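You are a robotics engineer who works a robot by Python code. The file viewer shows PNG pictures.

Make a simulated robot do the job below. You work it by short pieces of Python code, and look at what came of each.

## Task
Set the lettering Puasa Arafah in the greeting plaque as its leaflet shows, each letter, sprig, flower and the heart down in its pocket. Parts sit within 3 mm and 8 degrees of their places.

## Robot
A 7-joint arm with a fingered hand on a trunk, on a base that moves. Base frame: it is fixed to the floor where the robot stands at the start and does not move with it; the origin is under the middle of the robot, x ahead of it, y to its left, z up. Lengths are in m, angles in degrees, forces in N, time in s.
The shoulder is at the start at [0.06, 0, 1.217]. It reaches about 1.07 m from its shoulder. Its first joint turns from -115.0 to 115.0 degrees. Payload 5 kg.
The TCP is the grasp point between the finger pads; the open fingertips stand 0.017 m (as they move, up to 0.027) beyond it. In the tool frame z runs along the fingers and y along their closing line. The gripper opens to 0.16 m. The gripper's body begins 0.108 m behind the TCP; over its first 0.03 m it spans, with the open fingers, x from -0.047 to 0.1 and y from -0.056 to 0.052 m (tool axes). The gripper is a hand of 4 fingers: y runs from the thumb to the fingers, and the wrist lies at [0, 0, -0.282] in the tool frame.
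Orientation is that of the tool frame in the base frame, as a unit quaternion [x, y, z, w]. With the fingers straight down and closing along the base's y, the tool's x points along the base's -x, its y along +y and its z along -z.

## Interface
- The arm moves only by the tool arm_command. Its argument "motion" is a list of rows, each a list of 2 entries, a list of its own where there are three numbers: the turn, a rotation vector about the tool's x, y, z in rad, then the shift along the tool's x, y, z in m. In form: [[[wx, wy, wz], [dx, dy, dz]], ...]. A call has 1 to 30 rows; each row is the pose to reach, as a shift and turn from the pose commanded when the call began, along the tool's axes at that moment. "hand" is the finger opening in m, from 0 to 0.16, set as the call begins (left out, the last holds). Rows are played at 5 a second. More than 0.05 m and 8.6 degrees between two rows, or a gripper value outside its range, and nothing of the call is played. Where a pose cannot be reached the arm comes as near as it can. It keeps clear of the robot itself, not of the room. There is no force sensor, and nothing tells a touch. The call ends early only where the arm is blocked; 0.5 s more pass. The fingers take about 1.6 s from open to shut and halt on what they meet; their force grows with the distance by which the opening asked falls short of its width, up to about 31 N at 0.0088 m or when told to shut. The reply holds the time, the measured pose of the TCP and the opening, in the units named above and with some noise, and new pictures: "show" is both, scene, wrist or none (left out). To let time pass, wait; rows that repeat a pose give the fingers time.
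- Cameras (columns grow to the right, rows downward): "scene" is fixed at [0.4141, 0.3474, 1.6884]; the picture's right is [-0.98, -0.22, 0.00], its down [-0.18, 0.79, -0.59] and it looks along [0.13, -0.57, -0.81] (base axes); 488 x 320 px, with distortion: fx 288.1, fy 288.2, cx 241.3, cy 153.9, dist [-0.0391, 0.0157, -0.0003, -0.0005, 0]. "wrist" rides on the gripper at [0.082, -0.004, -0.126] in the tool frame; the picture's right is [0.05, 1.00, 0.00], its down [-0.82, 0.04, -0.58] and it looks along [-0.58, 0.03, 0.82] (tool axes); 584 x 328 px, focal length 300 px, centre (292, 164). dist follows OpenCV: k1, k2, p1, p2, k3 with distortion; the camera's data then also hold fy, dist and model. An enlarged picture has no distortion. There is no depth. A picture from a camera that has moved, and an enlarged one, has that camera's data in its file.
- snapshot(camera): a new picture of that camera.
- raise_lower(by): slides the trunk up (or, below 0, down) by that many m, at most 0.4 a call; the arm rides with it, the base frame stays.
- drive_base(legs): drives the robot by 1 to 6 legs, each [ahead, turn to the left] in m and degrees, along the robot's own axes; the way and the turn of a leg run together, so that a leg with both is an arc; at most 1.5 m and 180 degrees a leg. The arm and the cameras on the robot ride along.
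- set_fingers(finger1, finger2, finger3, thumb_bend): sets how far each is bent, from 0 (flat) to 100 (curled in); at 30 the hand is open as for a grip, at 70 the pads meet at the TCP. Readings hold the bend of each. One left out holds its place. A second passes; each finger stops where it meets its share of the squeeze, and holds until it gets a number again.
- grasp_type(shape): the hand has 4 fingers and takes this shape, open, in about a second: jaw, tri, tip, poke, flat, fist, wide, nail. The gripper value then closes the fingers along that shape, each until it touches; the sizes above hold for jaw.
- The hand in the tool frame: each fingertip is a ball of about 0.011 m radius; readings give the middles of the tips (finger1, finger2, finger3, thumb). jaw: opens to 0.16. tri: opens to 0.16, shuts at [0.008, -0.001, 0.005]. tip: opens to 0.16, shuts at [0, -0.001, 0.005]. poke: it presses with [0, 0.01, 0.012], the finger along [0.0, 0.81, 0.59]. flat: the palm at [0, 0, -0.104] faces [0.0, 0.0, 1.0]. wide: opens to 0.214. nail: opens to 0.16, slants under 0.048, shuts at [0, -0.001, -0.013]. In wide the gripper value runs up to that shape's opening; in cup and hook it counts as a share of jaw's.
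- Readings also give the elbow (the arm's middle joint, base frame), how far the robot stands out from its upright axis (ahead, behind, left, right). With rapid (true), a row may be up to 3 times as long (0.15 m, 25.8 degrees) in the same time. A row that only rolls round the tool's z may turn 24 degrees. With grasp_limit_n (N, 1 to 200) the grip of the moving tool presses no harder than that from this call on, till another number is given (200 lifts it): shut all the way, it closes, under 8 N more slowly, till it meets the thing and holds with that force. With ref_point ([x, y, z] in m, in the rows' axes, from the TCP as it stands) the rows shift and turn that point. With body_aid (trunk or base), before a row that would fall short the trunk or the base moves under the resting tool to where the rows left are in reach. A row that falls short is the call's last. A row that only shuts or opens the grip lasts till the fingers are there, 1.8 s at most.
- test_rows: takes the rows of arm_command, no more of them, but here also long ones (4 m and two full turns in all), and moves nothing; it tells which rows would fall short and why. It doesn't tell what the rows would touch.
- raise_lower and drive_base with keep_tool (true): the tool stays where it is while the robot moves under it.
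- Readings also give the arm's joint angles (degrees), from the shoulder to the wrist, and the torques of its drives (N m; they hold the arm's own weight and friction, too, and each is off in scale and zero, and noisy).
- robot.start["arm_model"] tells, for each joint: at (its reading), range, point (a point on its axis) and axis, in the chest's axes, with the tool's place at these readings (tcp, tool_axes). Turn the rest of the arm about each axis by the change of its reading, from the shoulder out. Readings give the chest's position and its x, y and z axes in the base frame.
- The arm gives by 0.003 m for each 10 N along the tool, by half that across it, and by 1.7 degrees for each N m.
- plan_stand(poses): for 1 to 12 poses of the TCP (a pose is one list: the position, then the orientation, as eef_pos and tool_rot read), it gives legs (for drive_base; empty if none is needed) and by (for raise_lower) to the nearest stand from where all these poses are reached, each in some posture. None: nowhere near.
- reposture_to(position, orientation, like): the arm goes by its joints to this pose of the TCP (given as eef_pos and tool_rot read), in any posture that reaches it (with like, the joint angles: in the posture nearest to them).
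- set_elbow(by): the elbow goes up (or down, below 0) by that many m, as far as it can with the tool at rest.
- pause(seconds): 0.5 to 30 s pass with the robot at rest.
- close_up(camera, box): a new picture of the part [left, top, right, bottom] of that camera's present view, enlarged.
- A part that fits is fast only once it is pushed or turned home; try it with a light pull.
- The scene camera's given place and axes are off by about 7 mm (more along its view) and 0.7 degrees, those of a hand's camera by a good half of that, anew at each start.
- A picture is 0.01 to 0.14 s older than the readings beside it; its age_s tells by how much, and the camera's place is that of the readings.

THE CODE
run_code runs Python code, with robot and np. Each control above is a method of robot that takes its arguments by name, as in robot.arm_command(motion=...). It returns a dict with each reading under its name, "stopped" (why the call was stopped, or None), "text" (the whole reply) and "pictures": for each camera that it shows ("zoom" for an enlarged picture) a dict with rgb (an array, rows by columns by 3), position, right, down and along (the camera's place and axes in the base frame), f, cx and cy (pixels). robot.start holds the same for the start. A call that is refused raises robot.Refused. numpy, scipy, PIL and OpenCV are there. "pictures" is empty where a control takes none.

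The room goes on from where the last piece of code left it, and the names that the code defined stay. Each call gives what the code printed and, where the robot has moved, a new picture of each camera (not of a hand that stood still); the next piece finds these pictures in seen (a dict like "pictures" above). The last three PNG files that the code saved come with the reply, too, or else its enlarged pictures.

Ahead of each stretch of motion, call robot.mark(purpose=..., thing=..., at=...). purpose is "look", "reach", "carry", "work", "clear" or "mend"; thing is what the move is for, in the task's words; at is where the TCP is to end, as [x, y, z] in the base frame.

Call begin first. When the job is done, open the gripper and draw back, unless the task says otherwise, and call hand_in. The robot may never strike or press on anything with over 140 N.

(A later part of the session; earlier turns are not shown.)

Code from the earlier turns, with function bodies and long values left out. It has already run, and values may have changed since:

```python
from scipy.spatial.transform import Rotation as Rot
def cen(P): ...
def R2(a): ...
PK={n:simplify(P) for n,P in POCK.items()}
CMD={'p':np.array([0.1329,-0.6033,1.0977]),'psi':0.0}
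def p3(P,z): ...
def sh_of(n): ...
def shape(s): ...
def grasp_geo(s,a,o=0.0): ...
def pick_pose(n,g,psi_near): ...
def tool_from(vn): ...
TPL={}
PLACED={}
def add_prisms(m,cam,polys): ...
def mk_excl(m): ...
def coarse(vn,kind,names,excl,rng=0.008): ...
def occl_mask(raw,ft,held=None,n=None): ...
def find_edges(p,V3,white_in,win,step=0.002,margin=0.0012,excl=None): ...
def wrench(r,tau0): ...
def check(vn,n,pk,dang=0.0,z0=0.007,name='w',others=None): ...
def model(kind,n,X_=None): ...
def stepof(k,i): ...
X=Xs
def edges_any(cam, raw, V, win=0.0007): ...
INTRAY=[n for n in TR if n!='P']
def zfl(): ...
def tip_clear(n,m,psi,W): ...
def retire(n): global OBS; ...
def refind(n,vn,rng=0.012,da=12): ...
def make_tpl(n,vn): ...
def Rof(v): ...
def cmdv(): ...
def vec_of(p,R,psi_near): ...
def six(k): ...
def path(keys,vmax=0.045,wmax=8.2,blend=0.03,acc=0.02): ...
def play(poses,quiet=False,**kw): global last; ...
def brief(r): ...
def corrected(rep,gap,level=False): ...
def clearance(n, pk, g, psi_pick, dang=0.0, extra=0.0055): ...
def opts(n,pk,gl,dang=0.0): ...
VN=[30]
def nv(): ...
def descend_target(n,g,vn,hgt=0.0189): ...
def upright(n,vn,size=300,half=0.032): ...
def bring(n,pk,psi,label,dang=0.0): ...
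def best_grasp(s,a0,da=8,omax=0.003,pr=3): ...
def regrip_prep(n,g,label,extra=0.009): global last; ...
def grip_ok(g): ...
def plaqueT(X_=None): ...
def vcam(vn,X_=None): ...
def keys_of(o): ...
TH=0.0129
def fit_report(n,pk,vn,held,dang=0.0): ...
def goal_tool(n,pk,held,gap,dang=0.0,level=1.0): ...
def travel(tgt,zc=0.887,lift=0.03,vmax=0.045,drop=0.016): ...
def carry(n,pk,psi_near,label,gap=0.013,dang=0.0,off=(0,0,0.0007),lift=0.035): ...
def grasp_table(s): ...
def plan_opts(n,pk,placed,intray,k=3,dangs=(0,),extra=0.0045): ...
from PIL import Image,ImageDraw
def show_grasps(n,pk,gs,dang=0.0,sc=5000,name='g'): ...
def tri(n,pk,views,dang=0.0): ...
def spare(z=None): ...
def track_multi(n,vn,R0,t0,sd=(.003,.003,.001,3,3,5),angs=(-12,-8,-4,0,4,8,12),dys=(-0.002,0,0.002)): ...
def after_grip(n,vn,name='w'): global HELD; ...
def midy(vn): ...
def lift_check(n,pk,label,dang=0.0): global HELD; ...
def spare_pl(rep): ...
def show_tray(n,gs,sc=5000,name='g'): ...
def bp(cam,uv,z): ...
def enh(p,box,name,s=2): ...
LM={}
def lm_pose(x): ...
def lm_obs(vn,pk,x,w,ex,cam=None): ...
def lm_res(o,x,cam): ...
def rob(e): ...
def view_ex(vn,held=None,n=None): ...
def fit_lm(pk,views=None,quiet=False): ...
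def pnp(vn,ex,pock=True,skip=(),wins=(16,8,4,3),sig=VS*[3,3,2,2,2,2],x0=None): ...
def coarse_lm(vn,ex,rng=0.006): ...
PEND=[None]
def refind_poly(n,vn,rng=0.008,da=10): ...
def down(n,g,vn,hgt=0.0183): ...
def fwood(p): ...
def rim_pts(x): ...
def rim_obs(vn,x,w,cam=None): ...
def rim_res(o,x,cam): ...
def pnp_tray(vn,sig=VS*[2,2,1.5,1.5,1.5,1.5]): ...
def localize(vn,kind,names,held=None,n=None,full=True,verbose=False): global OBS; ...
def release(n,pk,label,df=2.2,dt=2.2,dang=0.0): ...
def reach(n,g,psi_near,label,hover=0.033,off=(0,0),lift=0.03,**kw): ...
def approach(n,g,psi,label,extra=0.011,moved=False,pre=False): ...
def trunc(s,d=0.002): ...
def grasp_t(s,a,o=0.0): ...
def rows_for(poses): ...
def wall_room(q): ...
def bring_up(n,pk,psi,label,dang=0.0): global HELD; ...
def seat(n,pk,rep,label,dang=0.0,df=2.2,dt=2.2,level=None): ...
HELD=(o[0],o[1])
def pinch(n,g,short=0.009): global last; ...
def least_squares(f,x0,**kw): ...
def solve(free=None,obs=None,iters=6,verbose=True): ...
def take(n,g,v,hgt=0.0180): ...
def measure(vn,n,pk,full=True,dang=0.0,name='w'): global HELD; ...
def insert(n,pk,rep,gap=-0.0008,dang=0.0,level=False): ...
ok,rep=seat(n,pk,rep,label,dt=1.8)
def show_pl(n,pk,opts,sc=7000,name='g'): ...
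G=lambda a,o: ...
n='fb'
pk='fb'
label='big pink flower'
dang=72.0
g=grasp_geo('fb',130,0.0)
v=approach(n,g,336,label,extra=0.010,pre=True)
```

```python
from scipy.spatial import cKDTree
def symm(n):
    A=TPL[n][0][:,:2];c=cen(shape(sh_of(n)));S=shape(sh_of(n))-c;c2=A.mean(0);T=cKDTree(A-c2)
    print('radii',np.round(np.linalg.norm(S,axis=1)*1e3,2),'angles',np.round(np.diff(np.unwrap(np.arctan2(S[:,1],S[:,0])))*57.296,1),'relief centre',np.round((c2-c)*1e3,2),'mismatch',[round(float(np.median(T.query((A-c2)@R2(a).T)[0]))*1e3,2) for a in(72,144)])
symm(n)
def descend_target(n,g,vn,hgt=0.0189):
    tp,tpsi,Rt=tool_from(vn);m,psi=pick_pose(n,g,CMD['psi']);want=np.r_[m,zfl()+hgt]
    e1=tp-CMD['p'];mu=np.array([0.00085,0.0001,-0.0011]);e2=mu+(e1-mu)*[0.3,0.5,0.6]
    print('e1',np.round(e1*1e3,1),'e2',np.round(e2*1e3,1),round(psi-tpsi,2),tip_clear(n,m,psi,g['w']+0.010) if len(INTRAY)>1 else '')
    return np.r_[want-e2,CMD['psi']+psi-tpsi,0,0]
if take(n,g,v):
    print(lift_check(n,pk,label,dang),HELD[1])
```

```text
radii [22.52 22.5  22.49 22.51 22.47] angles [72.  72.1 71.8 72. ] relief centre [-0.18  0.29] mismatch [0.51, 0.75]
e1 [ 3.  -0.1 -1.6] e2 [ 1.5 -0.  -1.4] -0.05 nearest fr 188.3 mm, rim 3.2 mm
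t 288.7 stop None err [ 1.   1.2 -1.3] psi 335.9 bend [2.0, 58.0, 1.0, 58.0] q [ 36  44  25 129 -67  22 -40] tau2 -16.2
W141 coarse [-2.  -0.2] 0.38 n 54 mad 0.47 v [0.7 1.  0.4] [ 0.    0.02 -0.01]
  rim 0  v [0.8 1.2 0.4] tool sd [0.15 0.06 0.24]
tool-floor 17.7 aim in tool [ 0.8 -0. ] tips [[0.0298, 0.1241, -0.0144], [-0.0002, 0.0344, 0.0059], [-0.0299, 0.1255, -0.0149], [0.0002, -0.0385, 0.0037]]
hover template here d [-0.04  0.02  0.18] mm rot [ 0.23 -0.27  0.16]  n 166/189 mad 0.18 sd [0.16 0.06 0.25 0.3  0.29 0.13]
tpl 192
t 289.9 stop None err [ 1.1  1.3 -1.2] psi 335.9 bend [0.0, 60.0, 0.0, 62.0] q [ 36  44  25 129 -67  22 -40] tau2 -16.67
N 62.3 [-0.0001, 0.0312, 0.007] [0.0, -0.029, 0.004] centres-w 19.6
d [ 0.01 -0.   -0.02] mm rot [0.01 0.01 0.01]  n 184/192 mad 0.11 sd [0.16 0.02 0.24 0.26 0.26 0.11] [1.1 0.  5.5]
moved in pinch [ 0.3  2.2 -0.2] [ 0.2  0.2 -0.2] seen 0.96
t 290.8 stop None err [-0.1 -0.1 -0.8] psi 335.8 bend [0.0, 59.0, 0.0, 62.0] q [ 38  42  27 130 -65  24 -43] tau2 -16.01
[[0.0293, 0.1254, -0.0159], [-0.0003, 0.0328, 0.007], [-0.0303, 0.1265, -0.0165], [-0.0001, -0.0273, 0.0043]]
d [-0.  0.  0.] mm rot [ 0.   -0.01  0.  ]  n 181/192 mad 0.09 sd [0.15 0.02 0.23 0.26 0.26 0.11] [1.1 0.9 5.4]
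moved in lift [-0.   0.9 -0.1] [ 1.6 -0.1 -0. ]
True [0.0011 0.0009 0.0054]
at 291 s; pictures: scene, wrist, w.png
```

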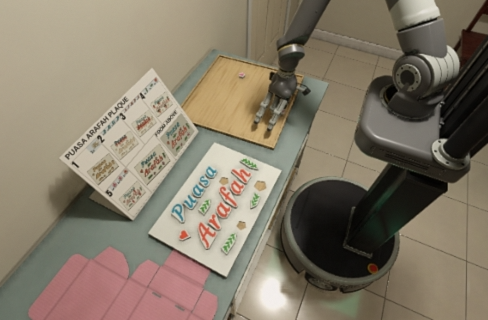

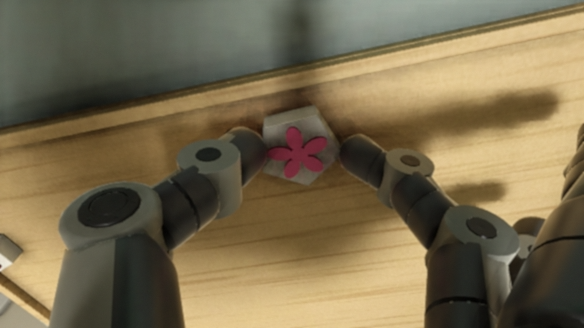

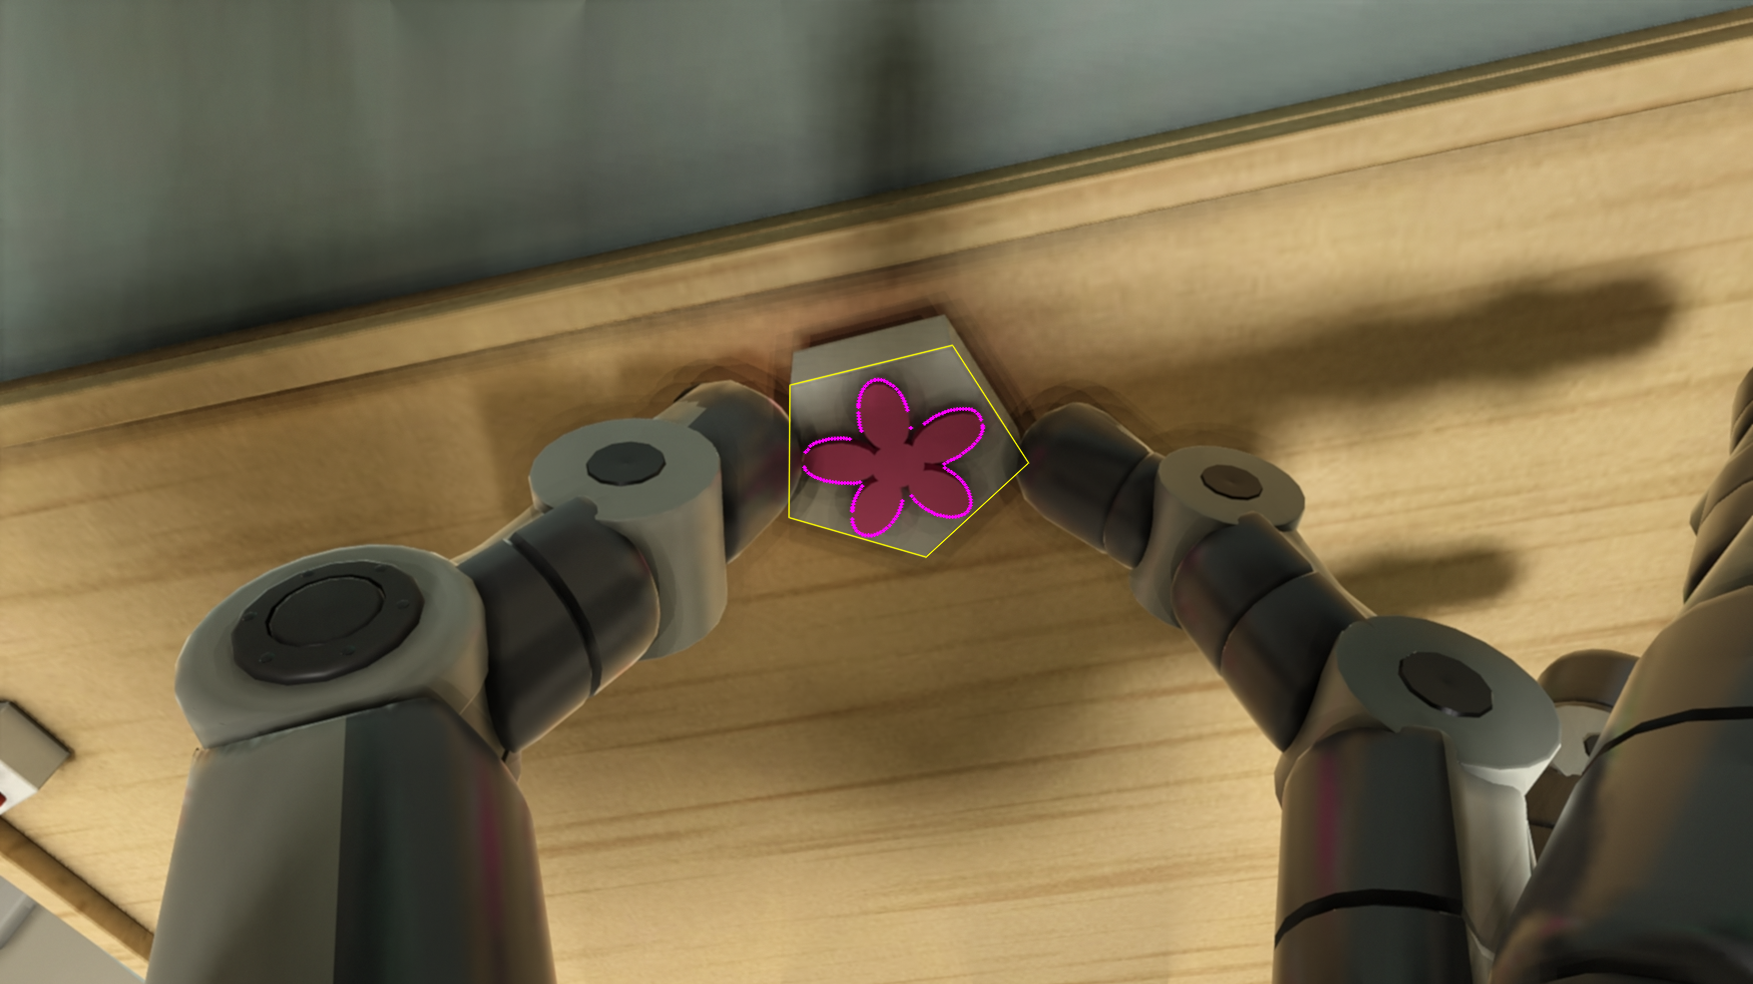

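```python
def symm(n):
    A=TPL[n][0][:,:2];c=cen(shape(sh_of(n)));T=cKDTree(A);best=[]
    for dx in np.arange(-0.0008,0.00081,0.0001):
        for dy in np.arange(-0.0008,0.00081,0.0001):
            c2=c+[dx,dy];best.append((np.mean([np.median(T.query((A-c2)@R2(a).T+c2)[0]) for a in(72,144)]),dx,dy))
    print('5-fold mismatch, centre offset (mm)',np.round(np.array(min(best))*1e3,2))
symm(n)
rep=bring(n,pk,292,label,dang);spare_pl(rep)
```

```text
5-fold mismatch, centre offset (mm) [ 0.18 -0.3  -0.3 ]
to [  0.4533  -0.1543   0.8462 292.0503  -1.9866  -0.2563] 12 rows, bow 0.00, leaflet 197.9 mm, every row is in reach
t 293.6 stop None err [ 0.8  1.4 -0.4] psi 292.3 bend [0.0, 59.0, 0.0, 62.0] q [-22  40  19 127 -51  20  42] tau2 -17.89
d [-0.  0.  0.] mm rot [ 0.01 -0.01  0.  ]  n 187/192 mad 0.17 sd [0.17 0.03 0.25 0.27 0.27 0.11] [0.9 1.  5.4]
free fit is 0.04 mm deeper
held d [-0. -0.  0.] mm rot [0.   0.02 0.  ]  n 187/192 mad 0.16 sd [0.04 0.02 0.05 0.26 0.21 0.11] [0.9 1.  5.4]
W144 coarse [-1.8  0.6] 0.71 letters [('h', 153, 0.3), ('f', 376, 0.29), ('ra2', 287, 0.3)] pockets [('fr', 41, 0.21), ('fb', 17, 0.43)] sd [0.19 0.2  0.14]
fb: off [ 1.36 -1.16] mm, turn -0.14, gap 13.05..13.50, margin -1.07, tilt [-0.   0.6] | tips above [13.5 12. ] | tool-cmd [ 1.18 -0.88 -0.39] 0.01
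finger 1 bend 0.0 over plaque at seat 27.1 [(-0.0112, 'f'), (0.0219, 'ra1')]
finger 3 bend 0.0 over plaque at seat 28.3 [(0.0173, 'f'), (0.0279, 'ra2')]
at 294 s; pictures: scene, wrist, w.png
```

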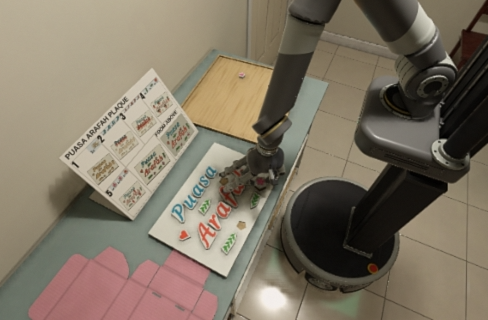

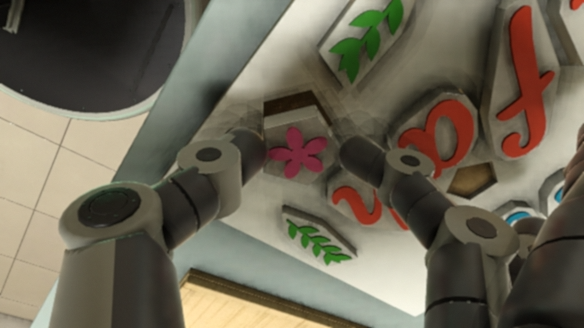

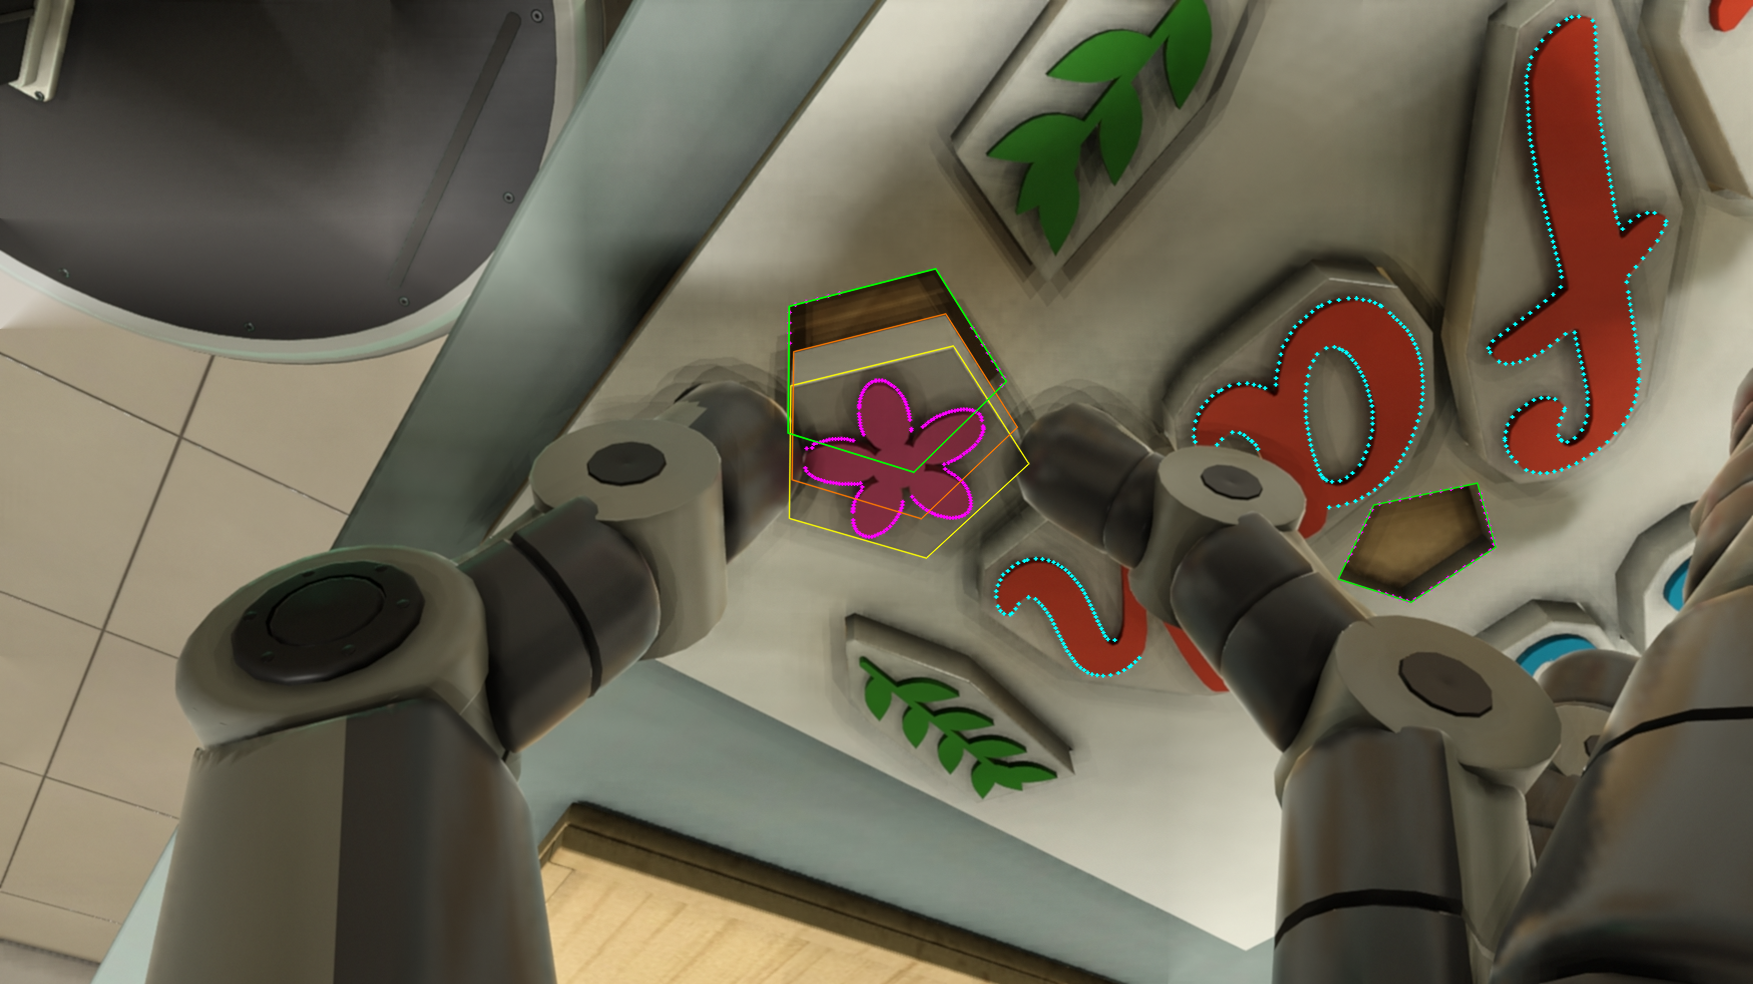

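```python
ok,rep=seat(n,pk,rep,label,dang=dang,df=2.0)
```

```text
t 294.9 stop None err [ 0.3  0.5 -1.6] psi 292.3 bend [0.0, 59.0, 0.0, 62.0] q [-24  42  17 126 -52  19  44] tau2 -16.38
d [-0.01  0.    0.01] mm rot [-0.02 -0.01 -0.  ]  n 192/192 mad 0.13 sd [0.16 0.02 0.24 0.26 0.26 0.11] [0.8 0.9 5.6]
free fit is 0.26 mm deeper
held d [-0.   -0.    0.01] mm rot [0.03 0.12 0.01]  n 192/192 mad 0.14 sd [0.04 0.02 0.05 0.26 0.2  0.11] [0.9 0.8 5.5]
W145 coarse [-0.6  0.6] 0.69 letters [('h', 203, 0.25), ('f', 345, 0.37), ('ra2', 253, 0.4)] pockets [('fr', 25, 0.26)] sd [0.21 0.28 0.14]
fb: off [-0.05  0.49] mm, turn -0.09, gap 0.88..1.35, margin 0.06, tilt [0.1 0.6] | tips above [ 1.4 -0.1] | tool-cmd [ 0.77  0.04 -0.03] -0.06
t 296.2 stop None err [-1.7  0.   0.6] psi 292.3 bend [0.0, 57.0, 0.0, 61.0] q [-23  42  18 126 -51  19  43] tau2 -16.21
[-0.0003, 0.0328, 0.007] [-0.0001, -0.0273, 0.0043] -> [0.0009, 0.0361, 0.0069] [0.0006, -0.0317, 0.0042]
W146 coarse [0.6 0.6] 0.7 letters [('h', 245, 0.23), ('f', 342, 0.37), ('ra2', 254, 0.37)] pockets [('fr', 21, 0.34)] sd [0.21 0.28 0.14]
check fb top above plaque 8.6..8.7 mm off [0.21 0.28] d [0.21 0.28 1.62] mm rot [-0.09  0.13 -0.09]  n 192/192 mad 0.12 sd [0.08 0.13 0.24 0.27 0.27 0.12]
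DOWN
at 296 s; pictures: scene, wrist, w.png
```

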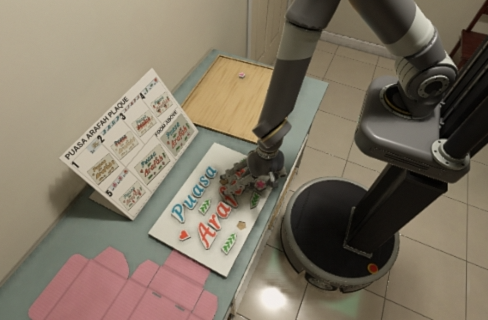

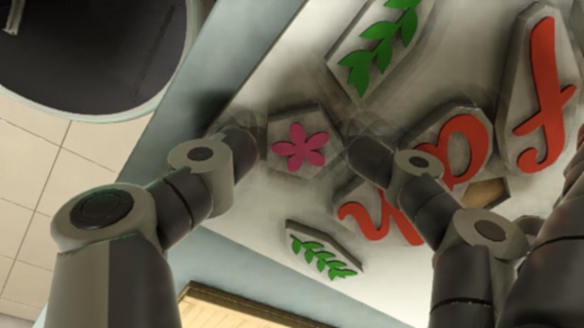

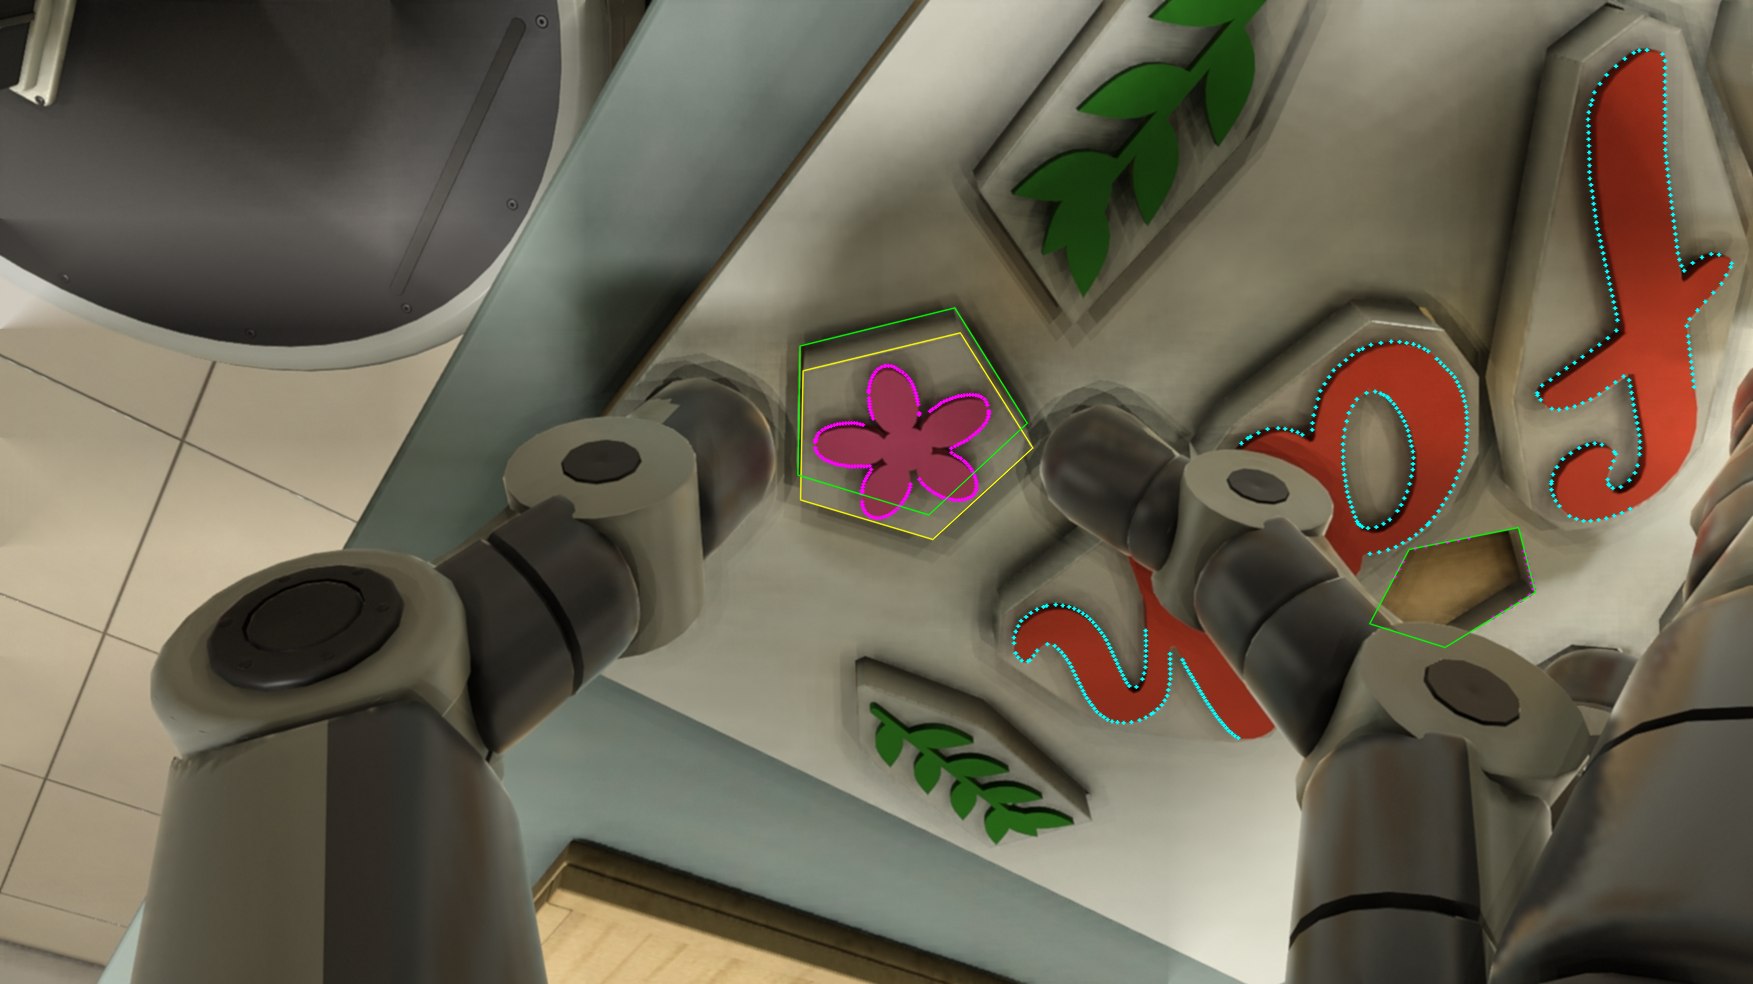

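```python
n='fs';pk='fs';label='small pink flower';dang=0.0;g=grasp_geo('fs',166,0.0);clearance(n,pk,g,281,dang,extra=0.008)
v=approach(n,g,281,label,extra=0.011);PEND[0]=None;spare(zfl()+0.018);symm(n)
```

```text
fs->fs a=166 w=28.4 n=(0, -1) psi 281 -> 256 | tray f,t [207.1 136.7] rim [105.4  79.7] | plaque f,t [20.7 25.7] | leaflet 289 193
to [  0.6464  -0.7103   0.8616 281.4375   0.       0.    ] 16 rows, bow 0.00, leaflet 101.3 mm, every row is in reach
t 299.9 stop None err [-0.3  1.1  0. ] psi 281.4 bend [0.0, 57.0, 0.0, 60.0] q [ 37  63  26  73 -46  59 -42] tau2 -25.7
W147 coarse [-0.2 -0.2] 0.4 n 45 mad 0.16 v [-0.   0.1 -0. ] [-0.    0.01 -0.  ]
  rim 63 mad 0.09 v [-0.2  0.1 -0.3] tool sd [0.07 0.11 0.26]
  rim 63 mad 0.09 v [-0.2  0.1 -0.3] tool sd [0.07 0.11 0.26]
tpl 122
[0.0009, 0.0361, 0.0069] [-0.0003, -0.0333, 0.0035] [('fs', 45)]
finger 1 [0.0293, 0.1254, -0.0159] bottom z 0.8333 over floor 23.7 nearest (0.1128233831044321, 'fs') rim -54.6
finger 3 [-0.0303, 0.1265, -0.0165] bottom z 0.8338 over floor 24.2 nearest (0.1142297461527565, 'fs') rim -32.9
5-fold mismatch, centre offset (mm) [ 0.18 -0.1  -0.4 ]
at 300 s; pictures: scene, wrist, hov.png
```

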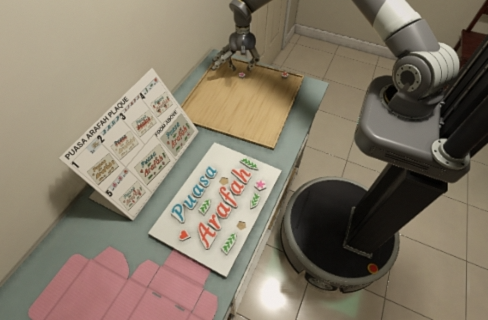

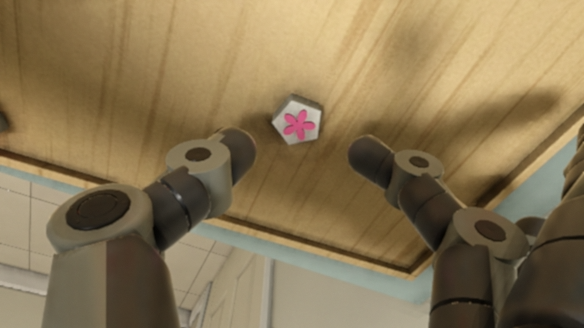

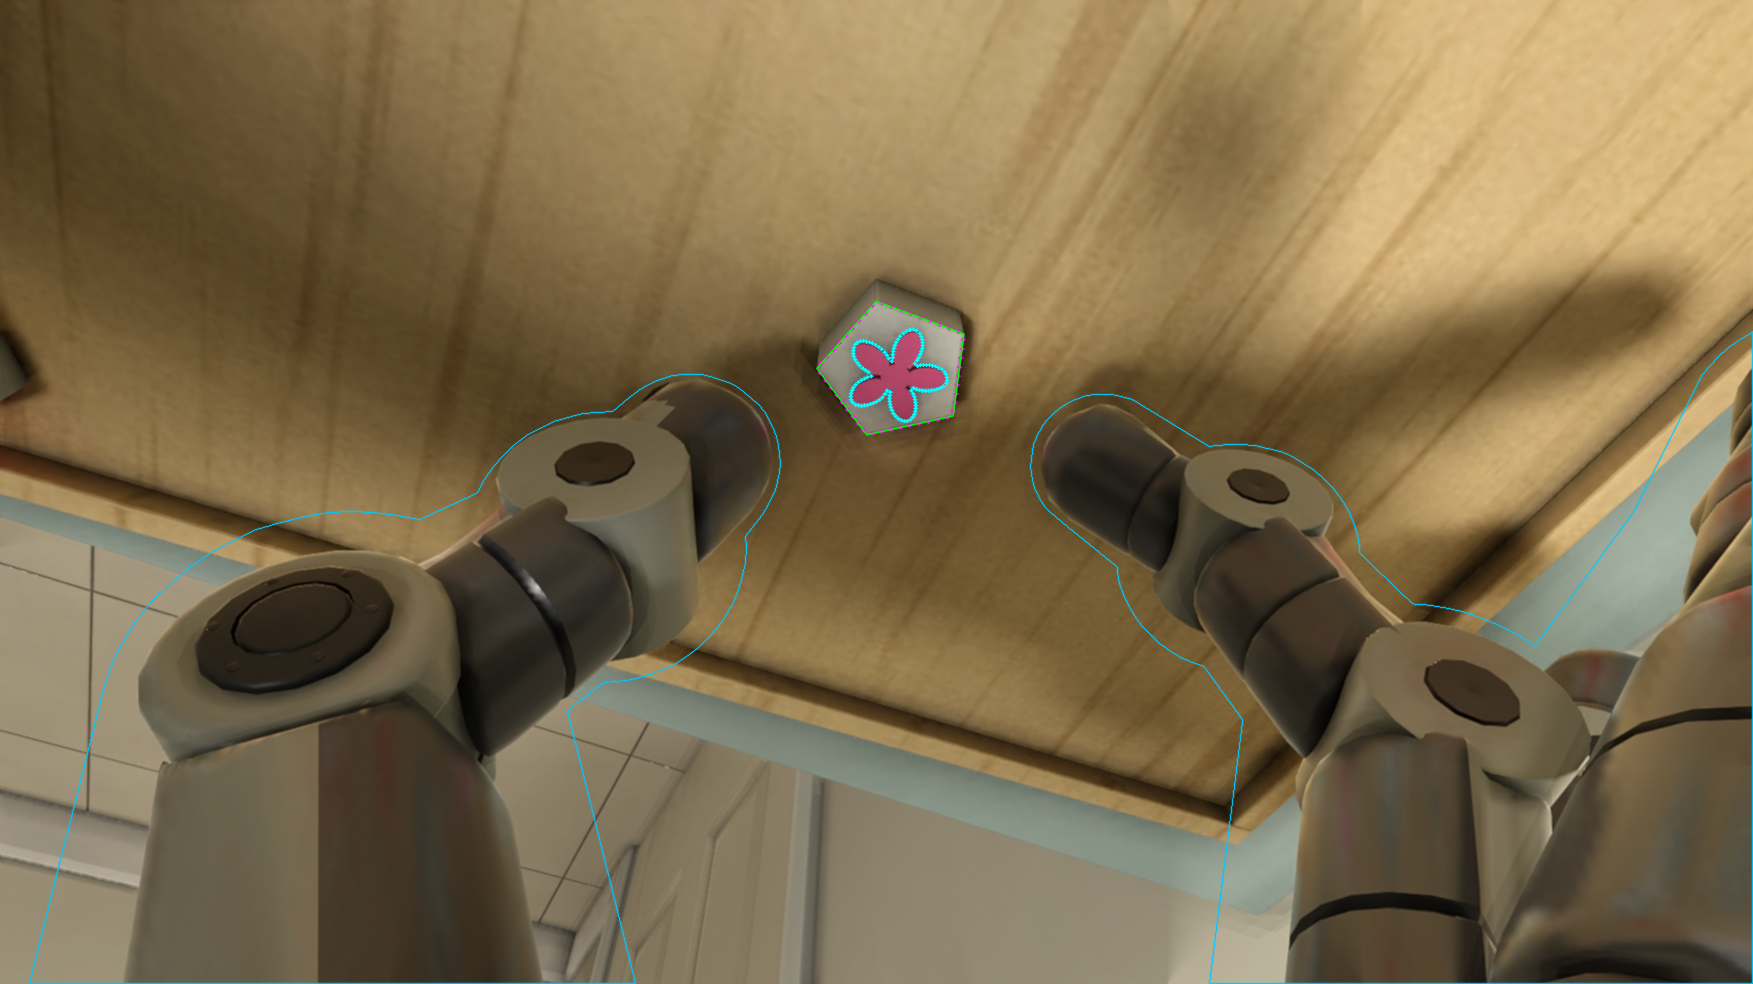

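```python
if take(n,g,v):
    print(lift_check(n,pk,label,dang),HELD[1])
```

```text
e1 [ 0.   0.4 -0.8] e2 [ 0.6  0.2 -0.9] -0.03 nearest fr 139.7 mm, rim 79.6 mm
t 301.2 stop None err [ 1.3  1.5 -1.9] psi 281.4 bend [0.0, 57.0, 0.0, 60.0] q [ 36  66  25  72 -46  57 -41] tau2 -25.97
W148 coarse [0.4 0.4] 0.4 n 44 mad 0.47 v [-0.9  0.3  0.3] [ 0.02 -0.03  0.  ]
  rim 48 mad 0.07 v [-0.9  0.2  0.2] tool sd [0.07 0.18 0.29]
tool-floor 17.7 aim in tool [ 0.1 -0.1] tips [[0.0293, 0.1254, -0.0159], [0.0009, 0.0361, 0.0069], [-0.0303, 0.1265, -0.0165], [-0.0003, -0.0333, 0.0035]]
hover template here d [-0.08  0.21  0.47] mm rot [-0.09 -0.27  0.09]  n 114/122 mad 0.20 sd [0.08 0.25 0.39 0.51 0.56 0.23]
tpl 134
t 302.5 stop None err [ 1.2  1.5 -1.5] psi 281.6 bend [0.0, 60.0, 0.0, 66.0] q [ 36  66  25  72 -46  56 -41] tau2 -25.5
N 65.4 [0.0008, 0.0288, 0.0081] [-0.0009, -0.0234, 0.0052] centres-w 23.8
d [ 0.01 -0.   -0.01] mm rot [-0.01  0.01 -0.  ]  n 133/134 mad 0.08 sd [0.26 0.04 0.39 0.51 0.47 0.21] [0.2 5.1 5.7]
moved in pinch [ 0.1  3.8 -0.1] [-0.5  0.3  0.7] seen 0.99
at 303 s; pictures: scene, wrist, w.png
```

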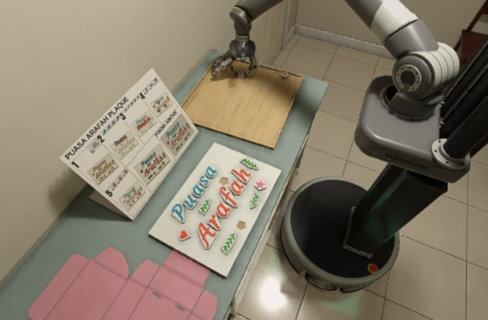

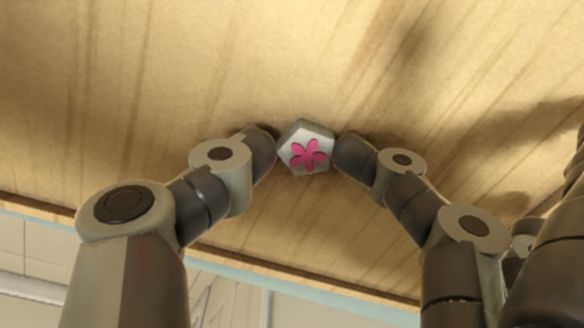

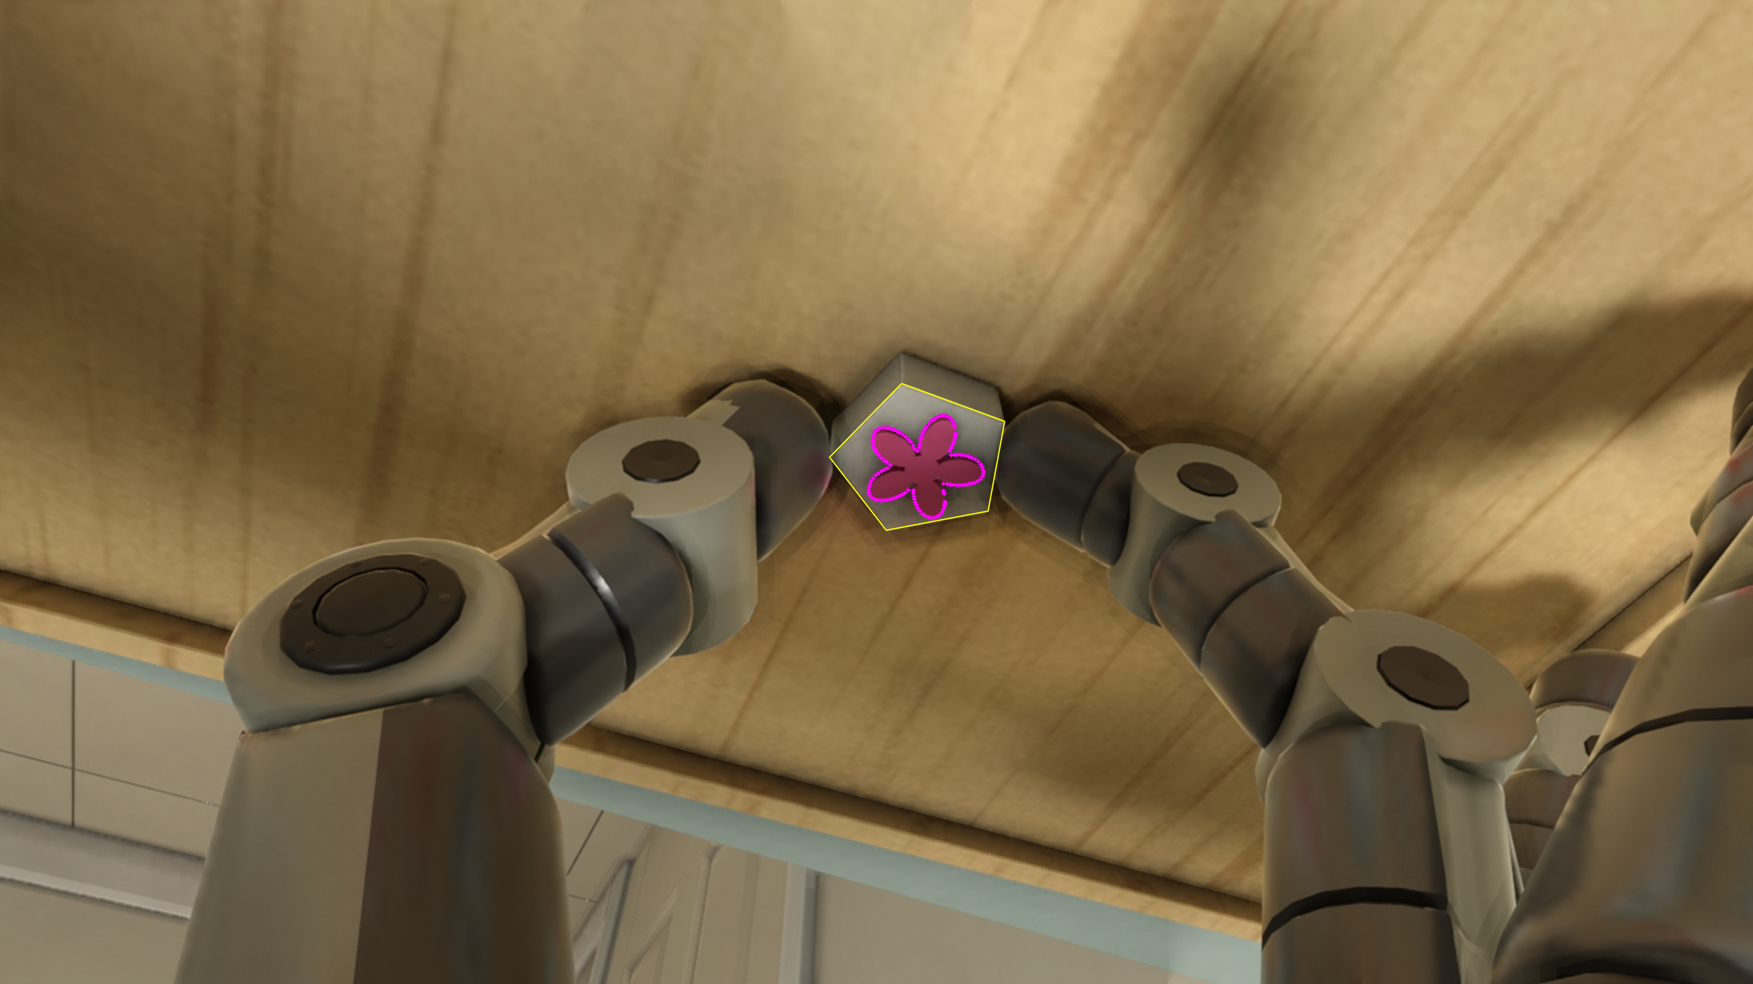

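```python
r=robot.set_fingers(finger2=65.0,thumb_bend=69.0);last=r;brief(r);f=r['fingertips'];print(f[1],f[3],'centres-w %.1f'%((f[1][1]-f[3][1]-g['w'])*1e3))
pv='W%d'%VN[0];v=nv();o=track_multi(n,v,HELD[0],HELD[1]+[0,midy(v)-midy(pv),0],sd=(.003,.003,.001,6,3,5),angs=(-4,0,4));print(np.round((o[1]-HELD[1])*1e3,2),np.degrees(o[0][:2,2]));HELD=(o[0],o[1])
if grip_ok(g):print(lift_check(n,pk,label,dang),HELD[1])
```

```text
t 303.9 stop None err [-0.5 -0.3  0.1] psi 281.6 bend [0.0, 60.0, 0.0, 68.0] q [ 36  66  25  72 -46  56 -41] tau2 -24.85
[0.0008, 0.0288, 0.0081] [-0.0004, -0.0179, 0.0047] centres-w 18.3
d [-0.06  0.01  0.1 ] mm rot [ 0.01 -0.07  0.01]  n 131/134 mad 0.11 sd [0.27 0.05 0.41 0.52 0.48 0.22] [0.3 7.8 6.3]
[0.09 2.7  0.66] [-0.4665  1.755 ]
t 304.8 stop None err [-0.2  0.3 -3.1] psi 281.4 bend [0.0, 59.0, 0.0, 68.0] q [ 36  65  25  73 -46  57 -42] tau2 -25.13
[[0.0293, 0.1254, -0.0159], [-0.0001, 0.0313, 0.009], [-0.0303, 0.1265, -0.0165], [-0.0003, -0.015, 0.0043]]
d [-0.01  0.    0.01] mm rot [ 0.05 -0.02  0.02]  n 125/134 mad 0.18 sd [0.3  0.07 0.45 0.49 0.48 0.22] [ 0.2 10.7  6.4]
moved in lift [-0.1  2.9  0.1] [ 7.1  0.2 -0. ]
True [0.0002 0.0107 0.0064]
at 305 s; pictures: scene, wrist, w.png
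```

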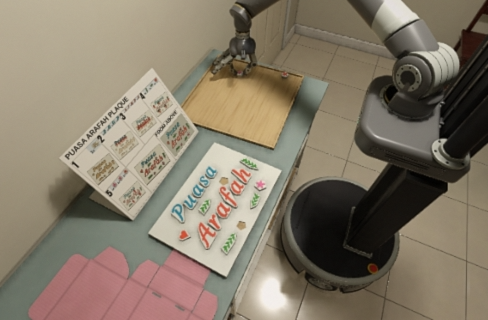

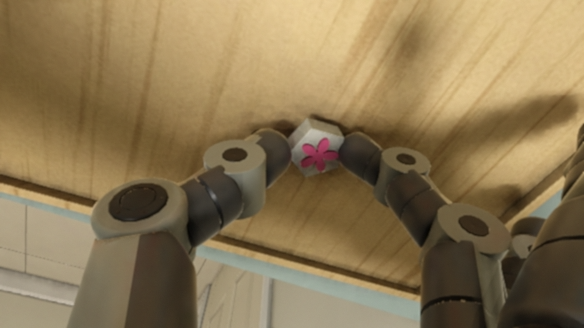

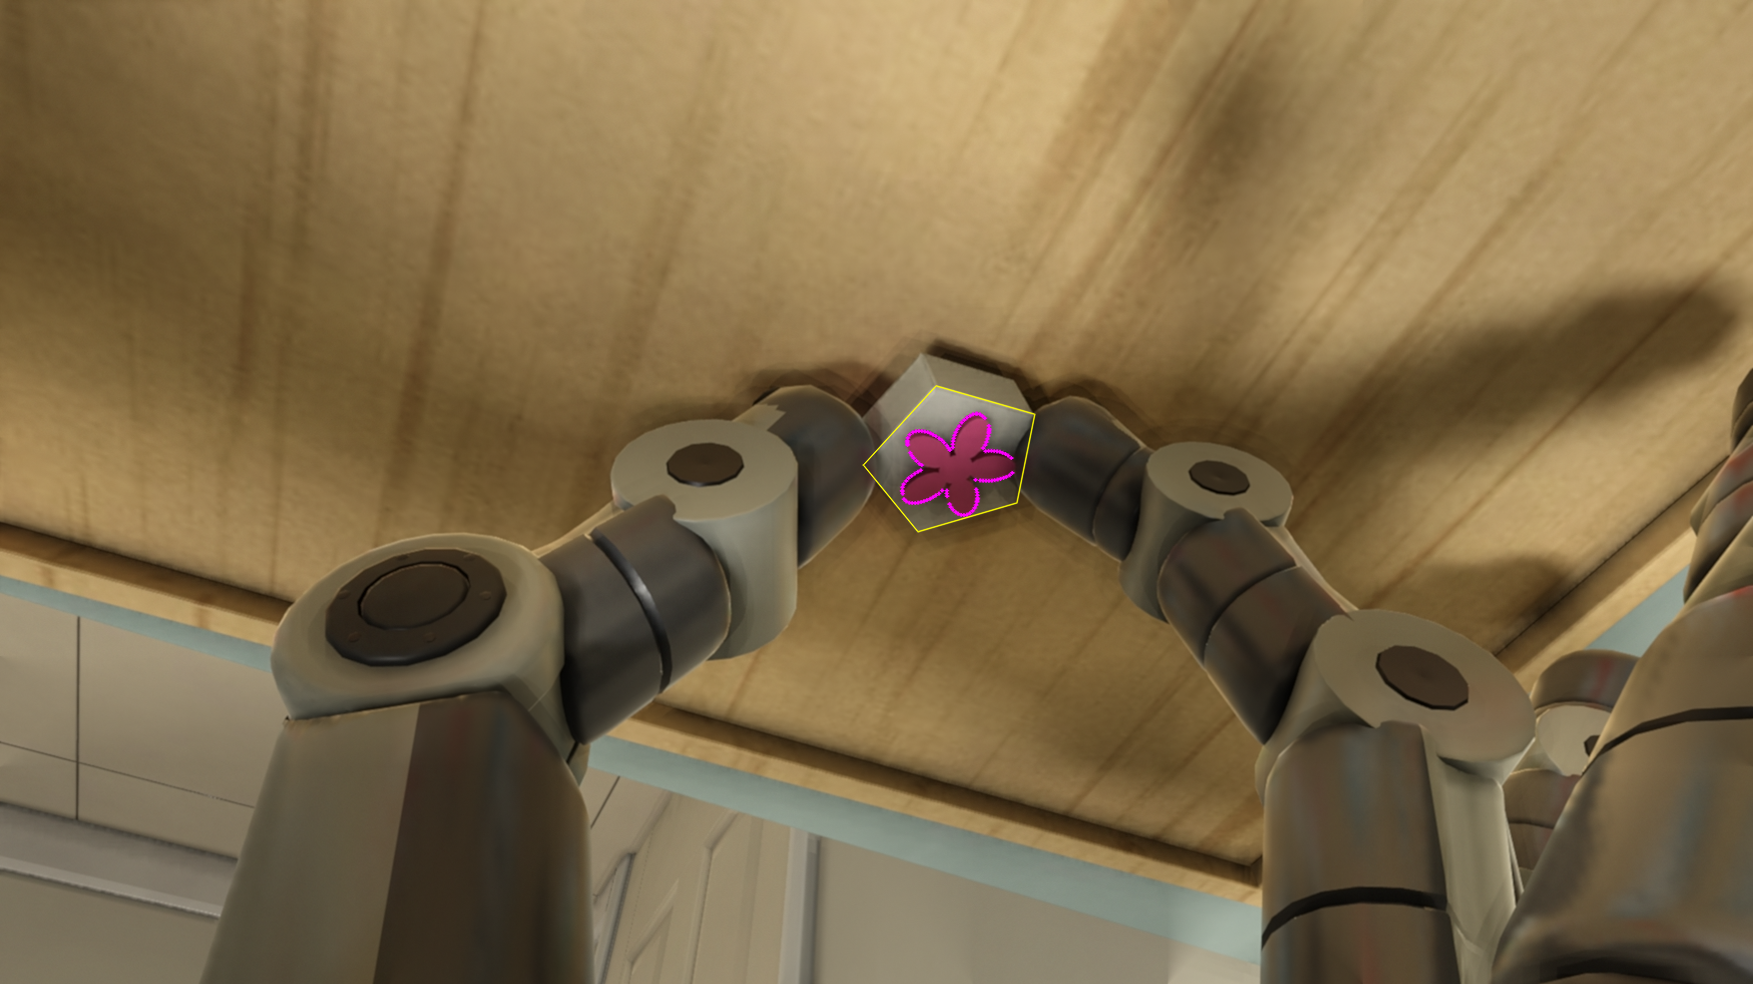

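```python
def bring_part(n,pk,psi,label,frac,dang=0.0):
    global HELD
    H0=HELD;yaw=np.arctan2(H0[0][1,0]+H0[0][0,1],H0[0][0,0]-H0[0][1,1]);Rf=Rot.from_euler('z',yaw).as_matrix()@np.diag([1,-1,-1.])
    w=Rot.from_matrix(H0[0]@Rf.T).as_rotvec();print('tilt in hand',np.degrees(w).round(1));Rp=Rot.from_rotvec(w*frac).as_matrix()@Rf
    c=np.r_[cen(shape(sh_of(n))),-TH];HELD=(Rp,H0[0]@c+H0[1]-Rp@c)
    try: carry(n,pk,psi,label,dang=dang,gap=0.014)
    finally: HELD=H0
    v=nv();return measure(v,n,pk,dang=dang)
rep=bring_part(n,pk,256,label,0.38,dang);spare_pl(rep);print(last['fingertips'])
```

```text
tilt in hand [ 8.9  0.6 -0. ]
to [  0.4759   0.0049   0.8489 256.3743  -3.3683  -0.2468] 20 rows, bow 0.00, leaflet 72.2 mm, every row is in reach
t 309.2 stop None err [ 0.7 -0.6 -0.6] psi 256.4 bend [0.0, 59.0, 0.0, 68.0] q [-41  47  16 106 -40  34  74] tau2 -21.27
d [ 0.03 -0.01 -0.05] mm rot [0.02 0.02 0.01]  n 121/134 mad 0.27 sd [0.35 0.08 0.53 0.53 0.54 0.24] [ 0.5 11.   6.2]
free fit is -0.21 mm deeper
held d [-0.  0. -0.] mm rot [-0.03 -0.1   0.  ]  n 121/134 mad 0.27 sd [0.04 0.03 0.05 0.52 0.4  0.24] [ 0.4 11.   6.3]
W152 coarse [-1.2 -0. ] 0.82 letters [('r', 216, 0.31), ('A', 198, 0.75), ('h', 334, 0.63), ('ra2', 264, 0.48), ('ra1', 185, 0.25)] pockets [('fs', 24, 0.15)] sd [0.26 0.13 0.14]
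fs: off [ 1.34 -1.72] mm, turn -0.29, gap 12.77..15.97, margin -1.30, tilt [ 6.2 -1.2] | tips above [13.5 14.8] | tool-cmd [ 1.18 -1.71 -0.61] -0.05
finger 1 bend 0.0 over plaque at seat 30.8 [(0.0062, 'S1'), (0.014, 'r')]
finger 3 bend 0.0 over plaque at seat 32.0 [(0.0115, 'S1'), (0.016, 'ra1')]
[[0.0293, 0.1254, -0.0159], [-0.0001, 0.0313, 0.009], [-0.0303, 0.1265, -0.0165], [-0.0002, -0.0146, 0.0027]]
at 309 s; pictures: scene, wrist, w.png
```

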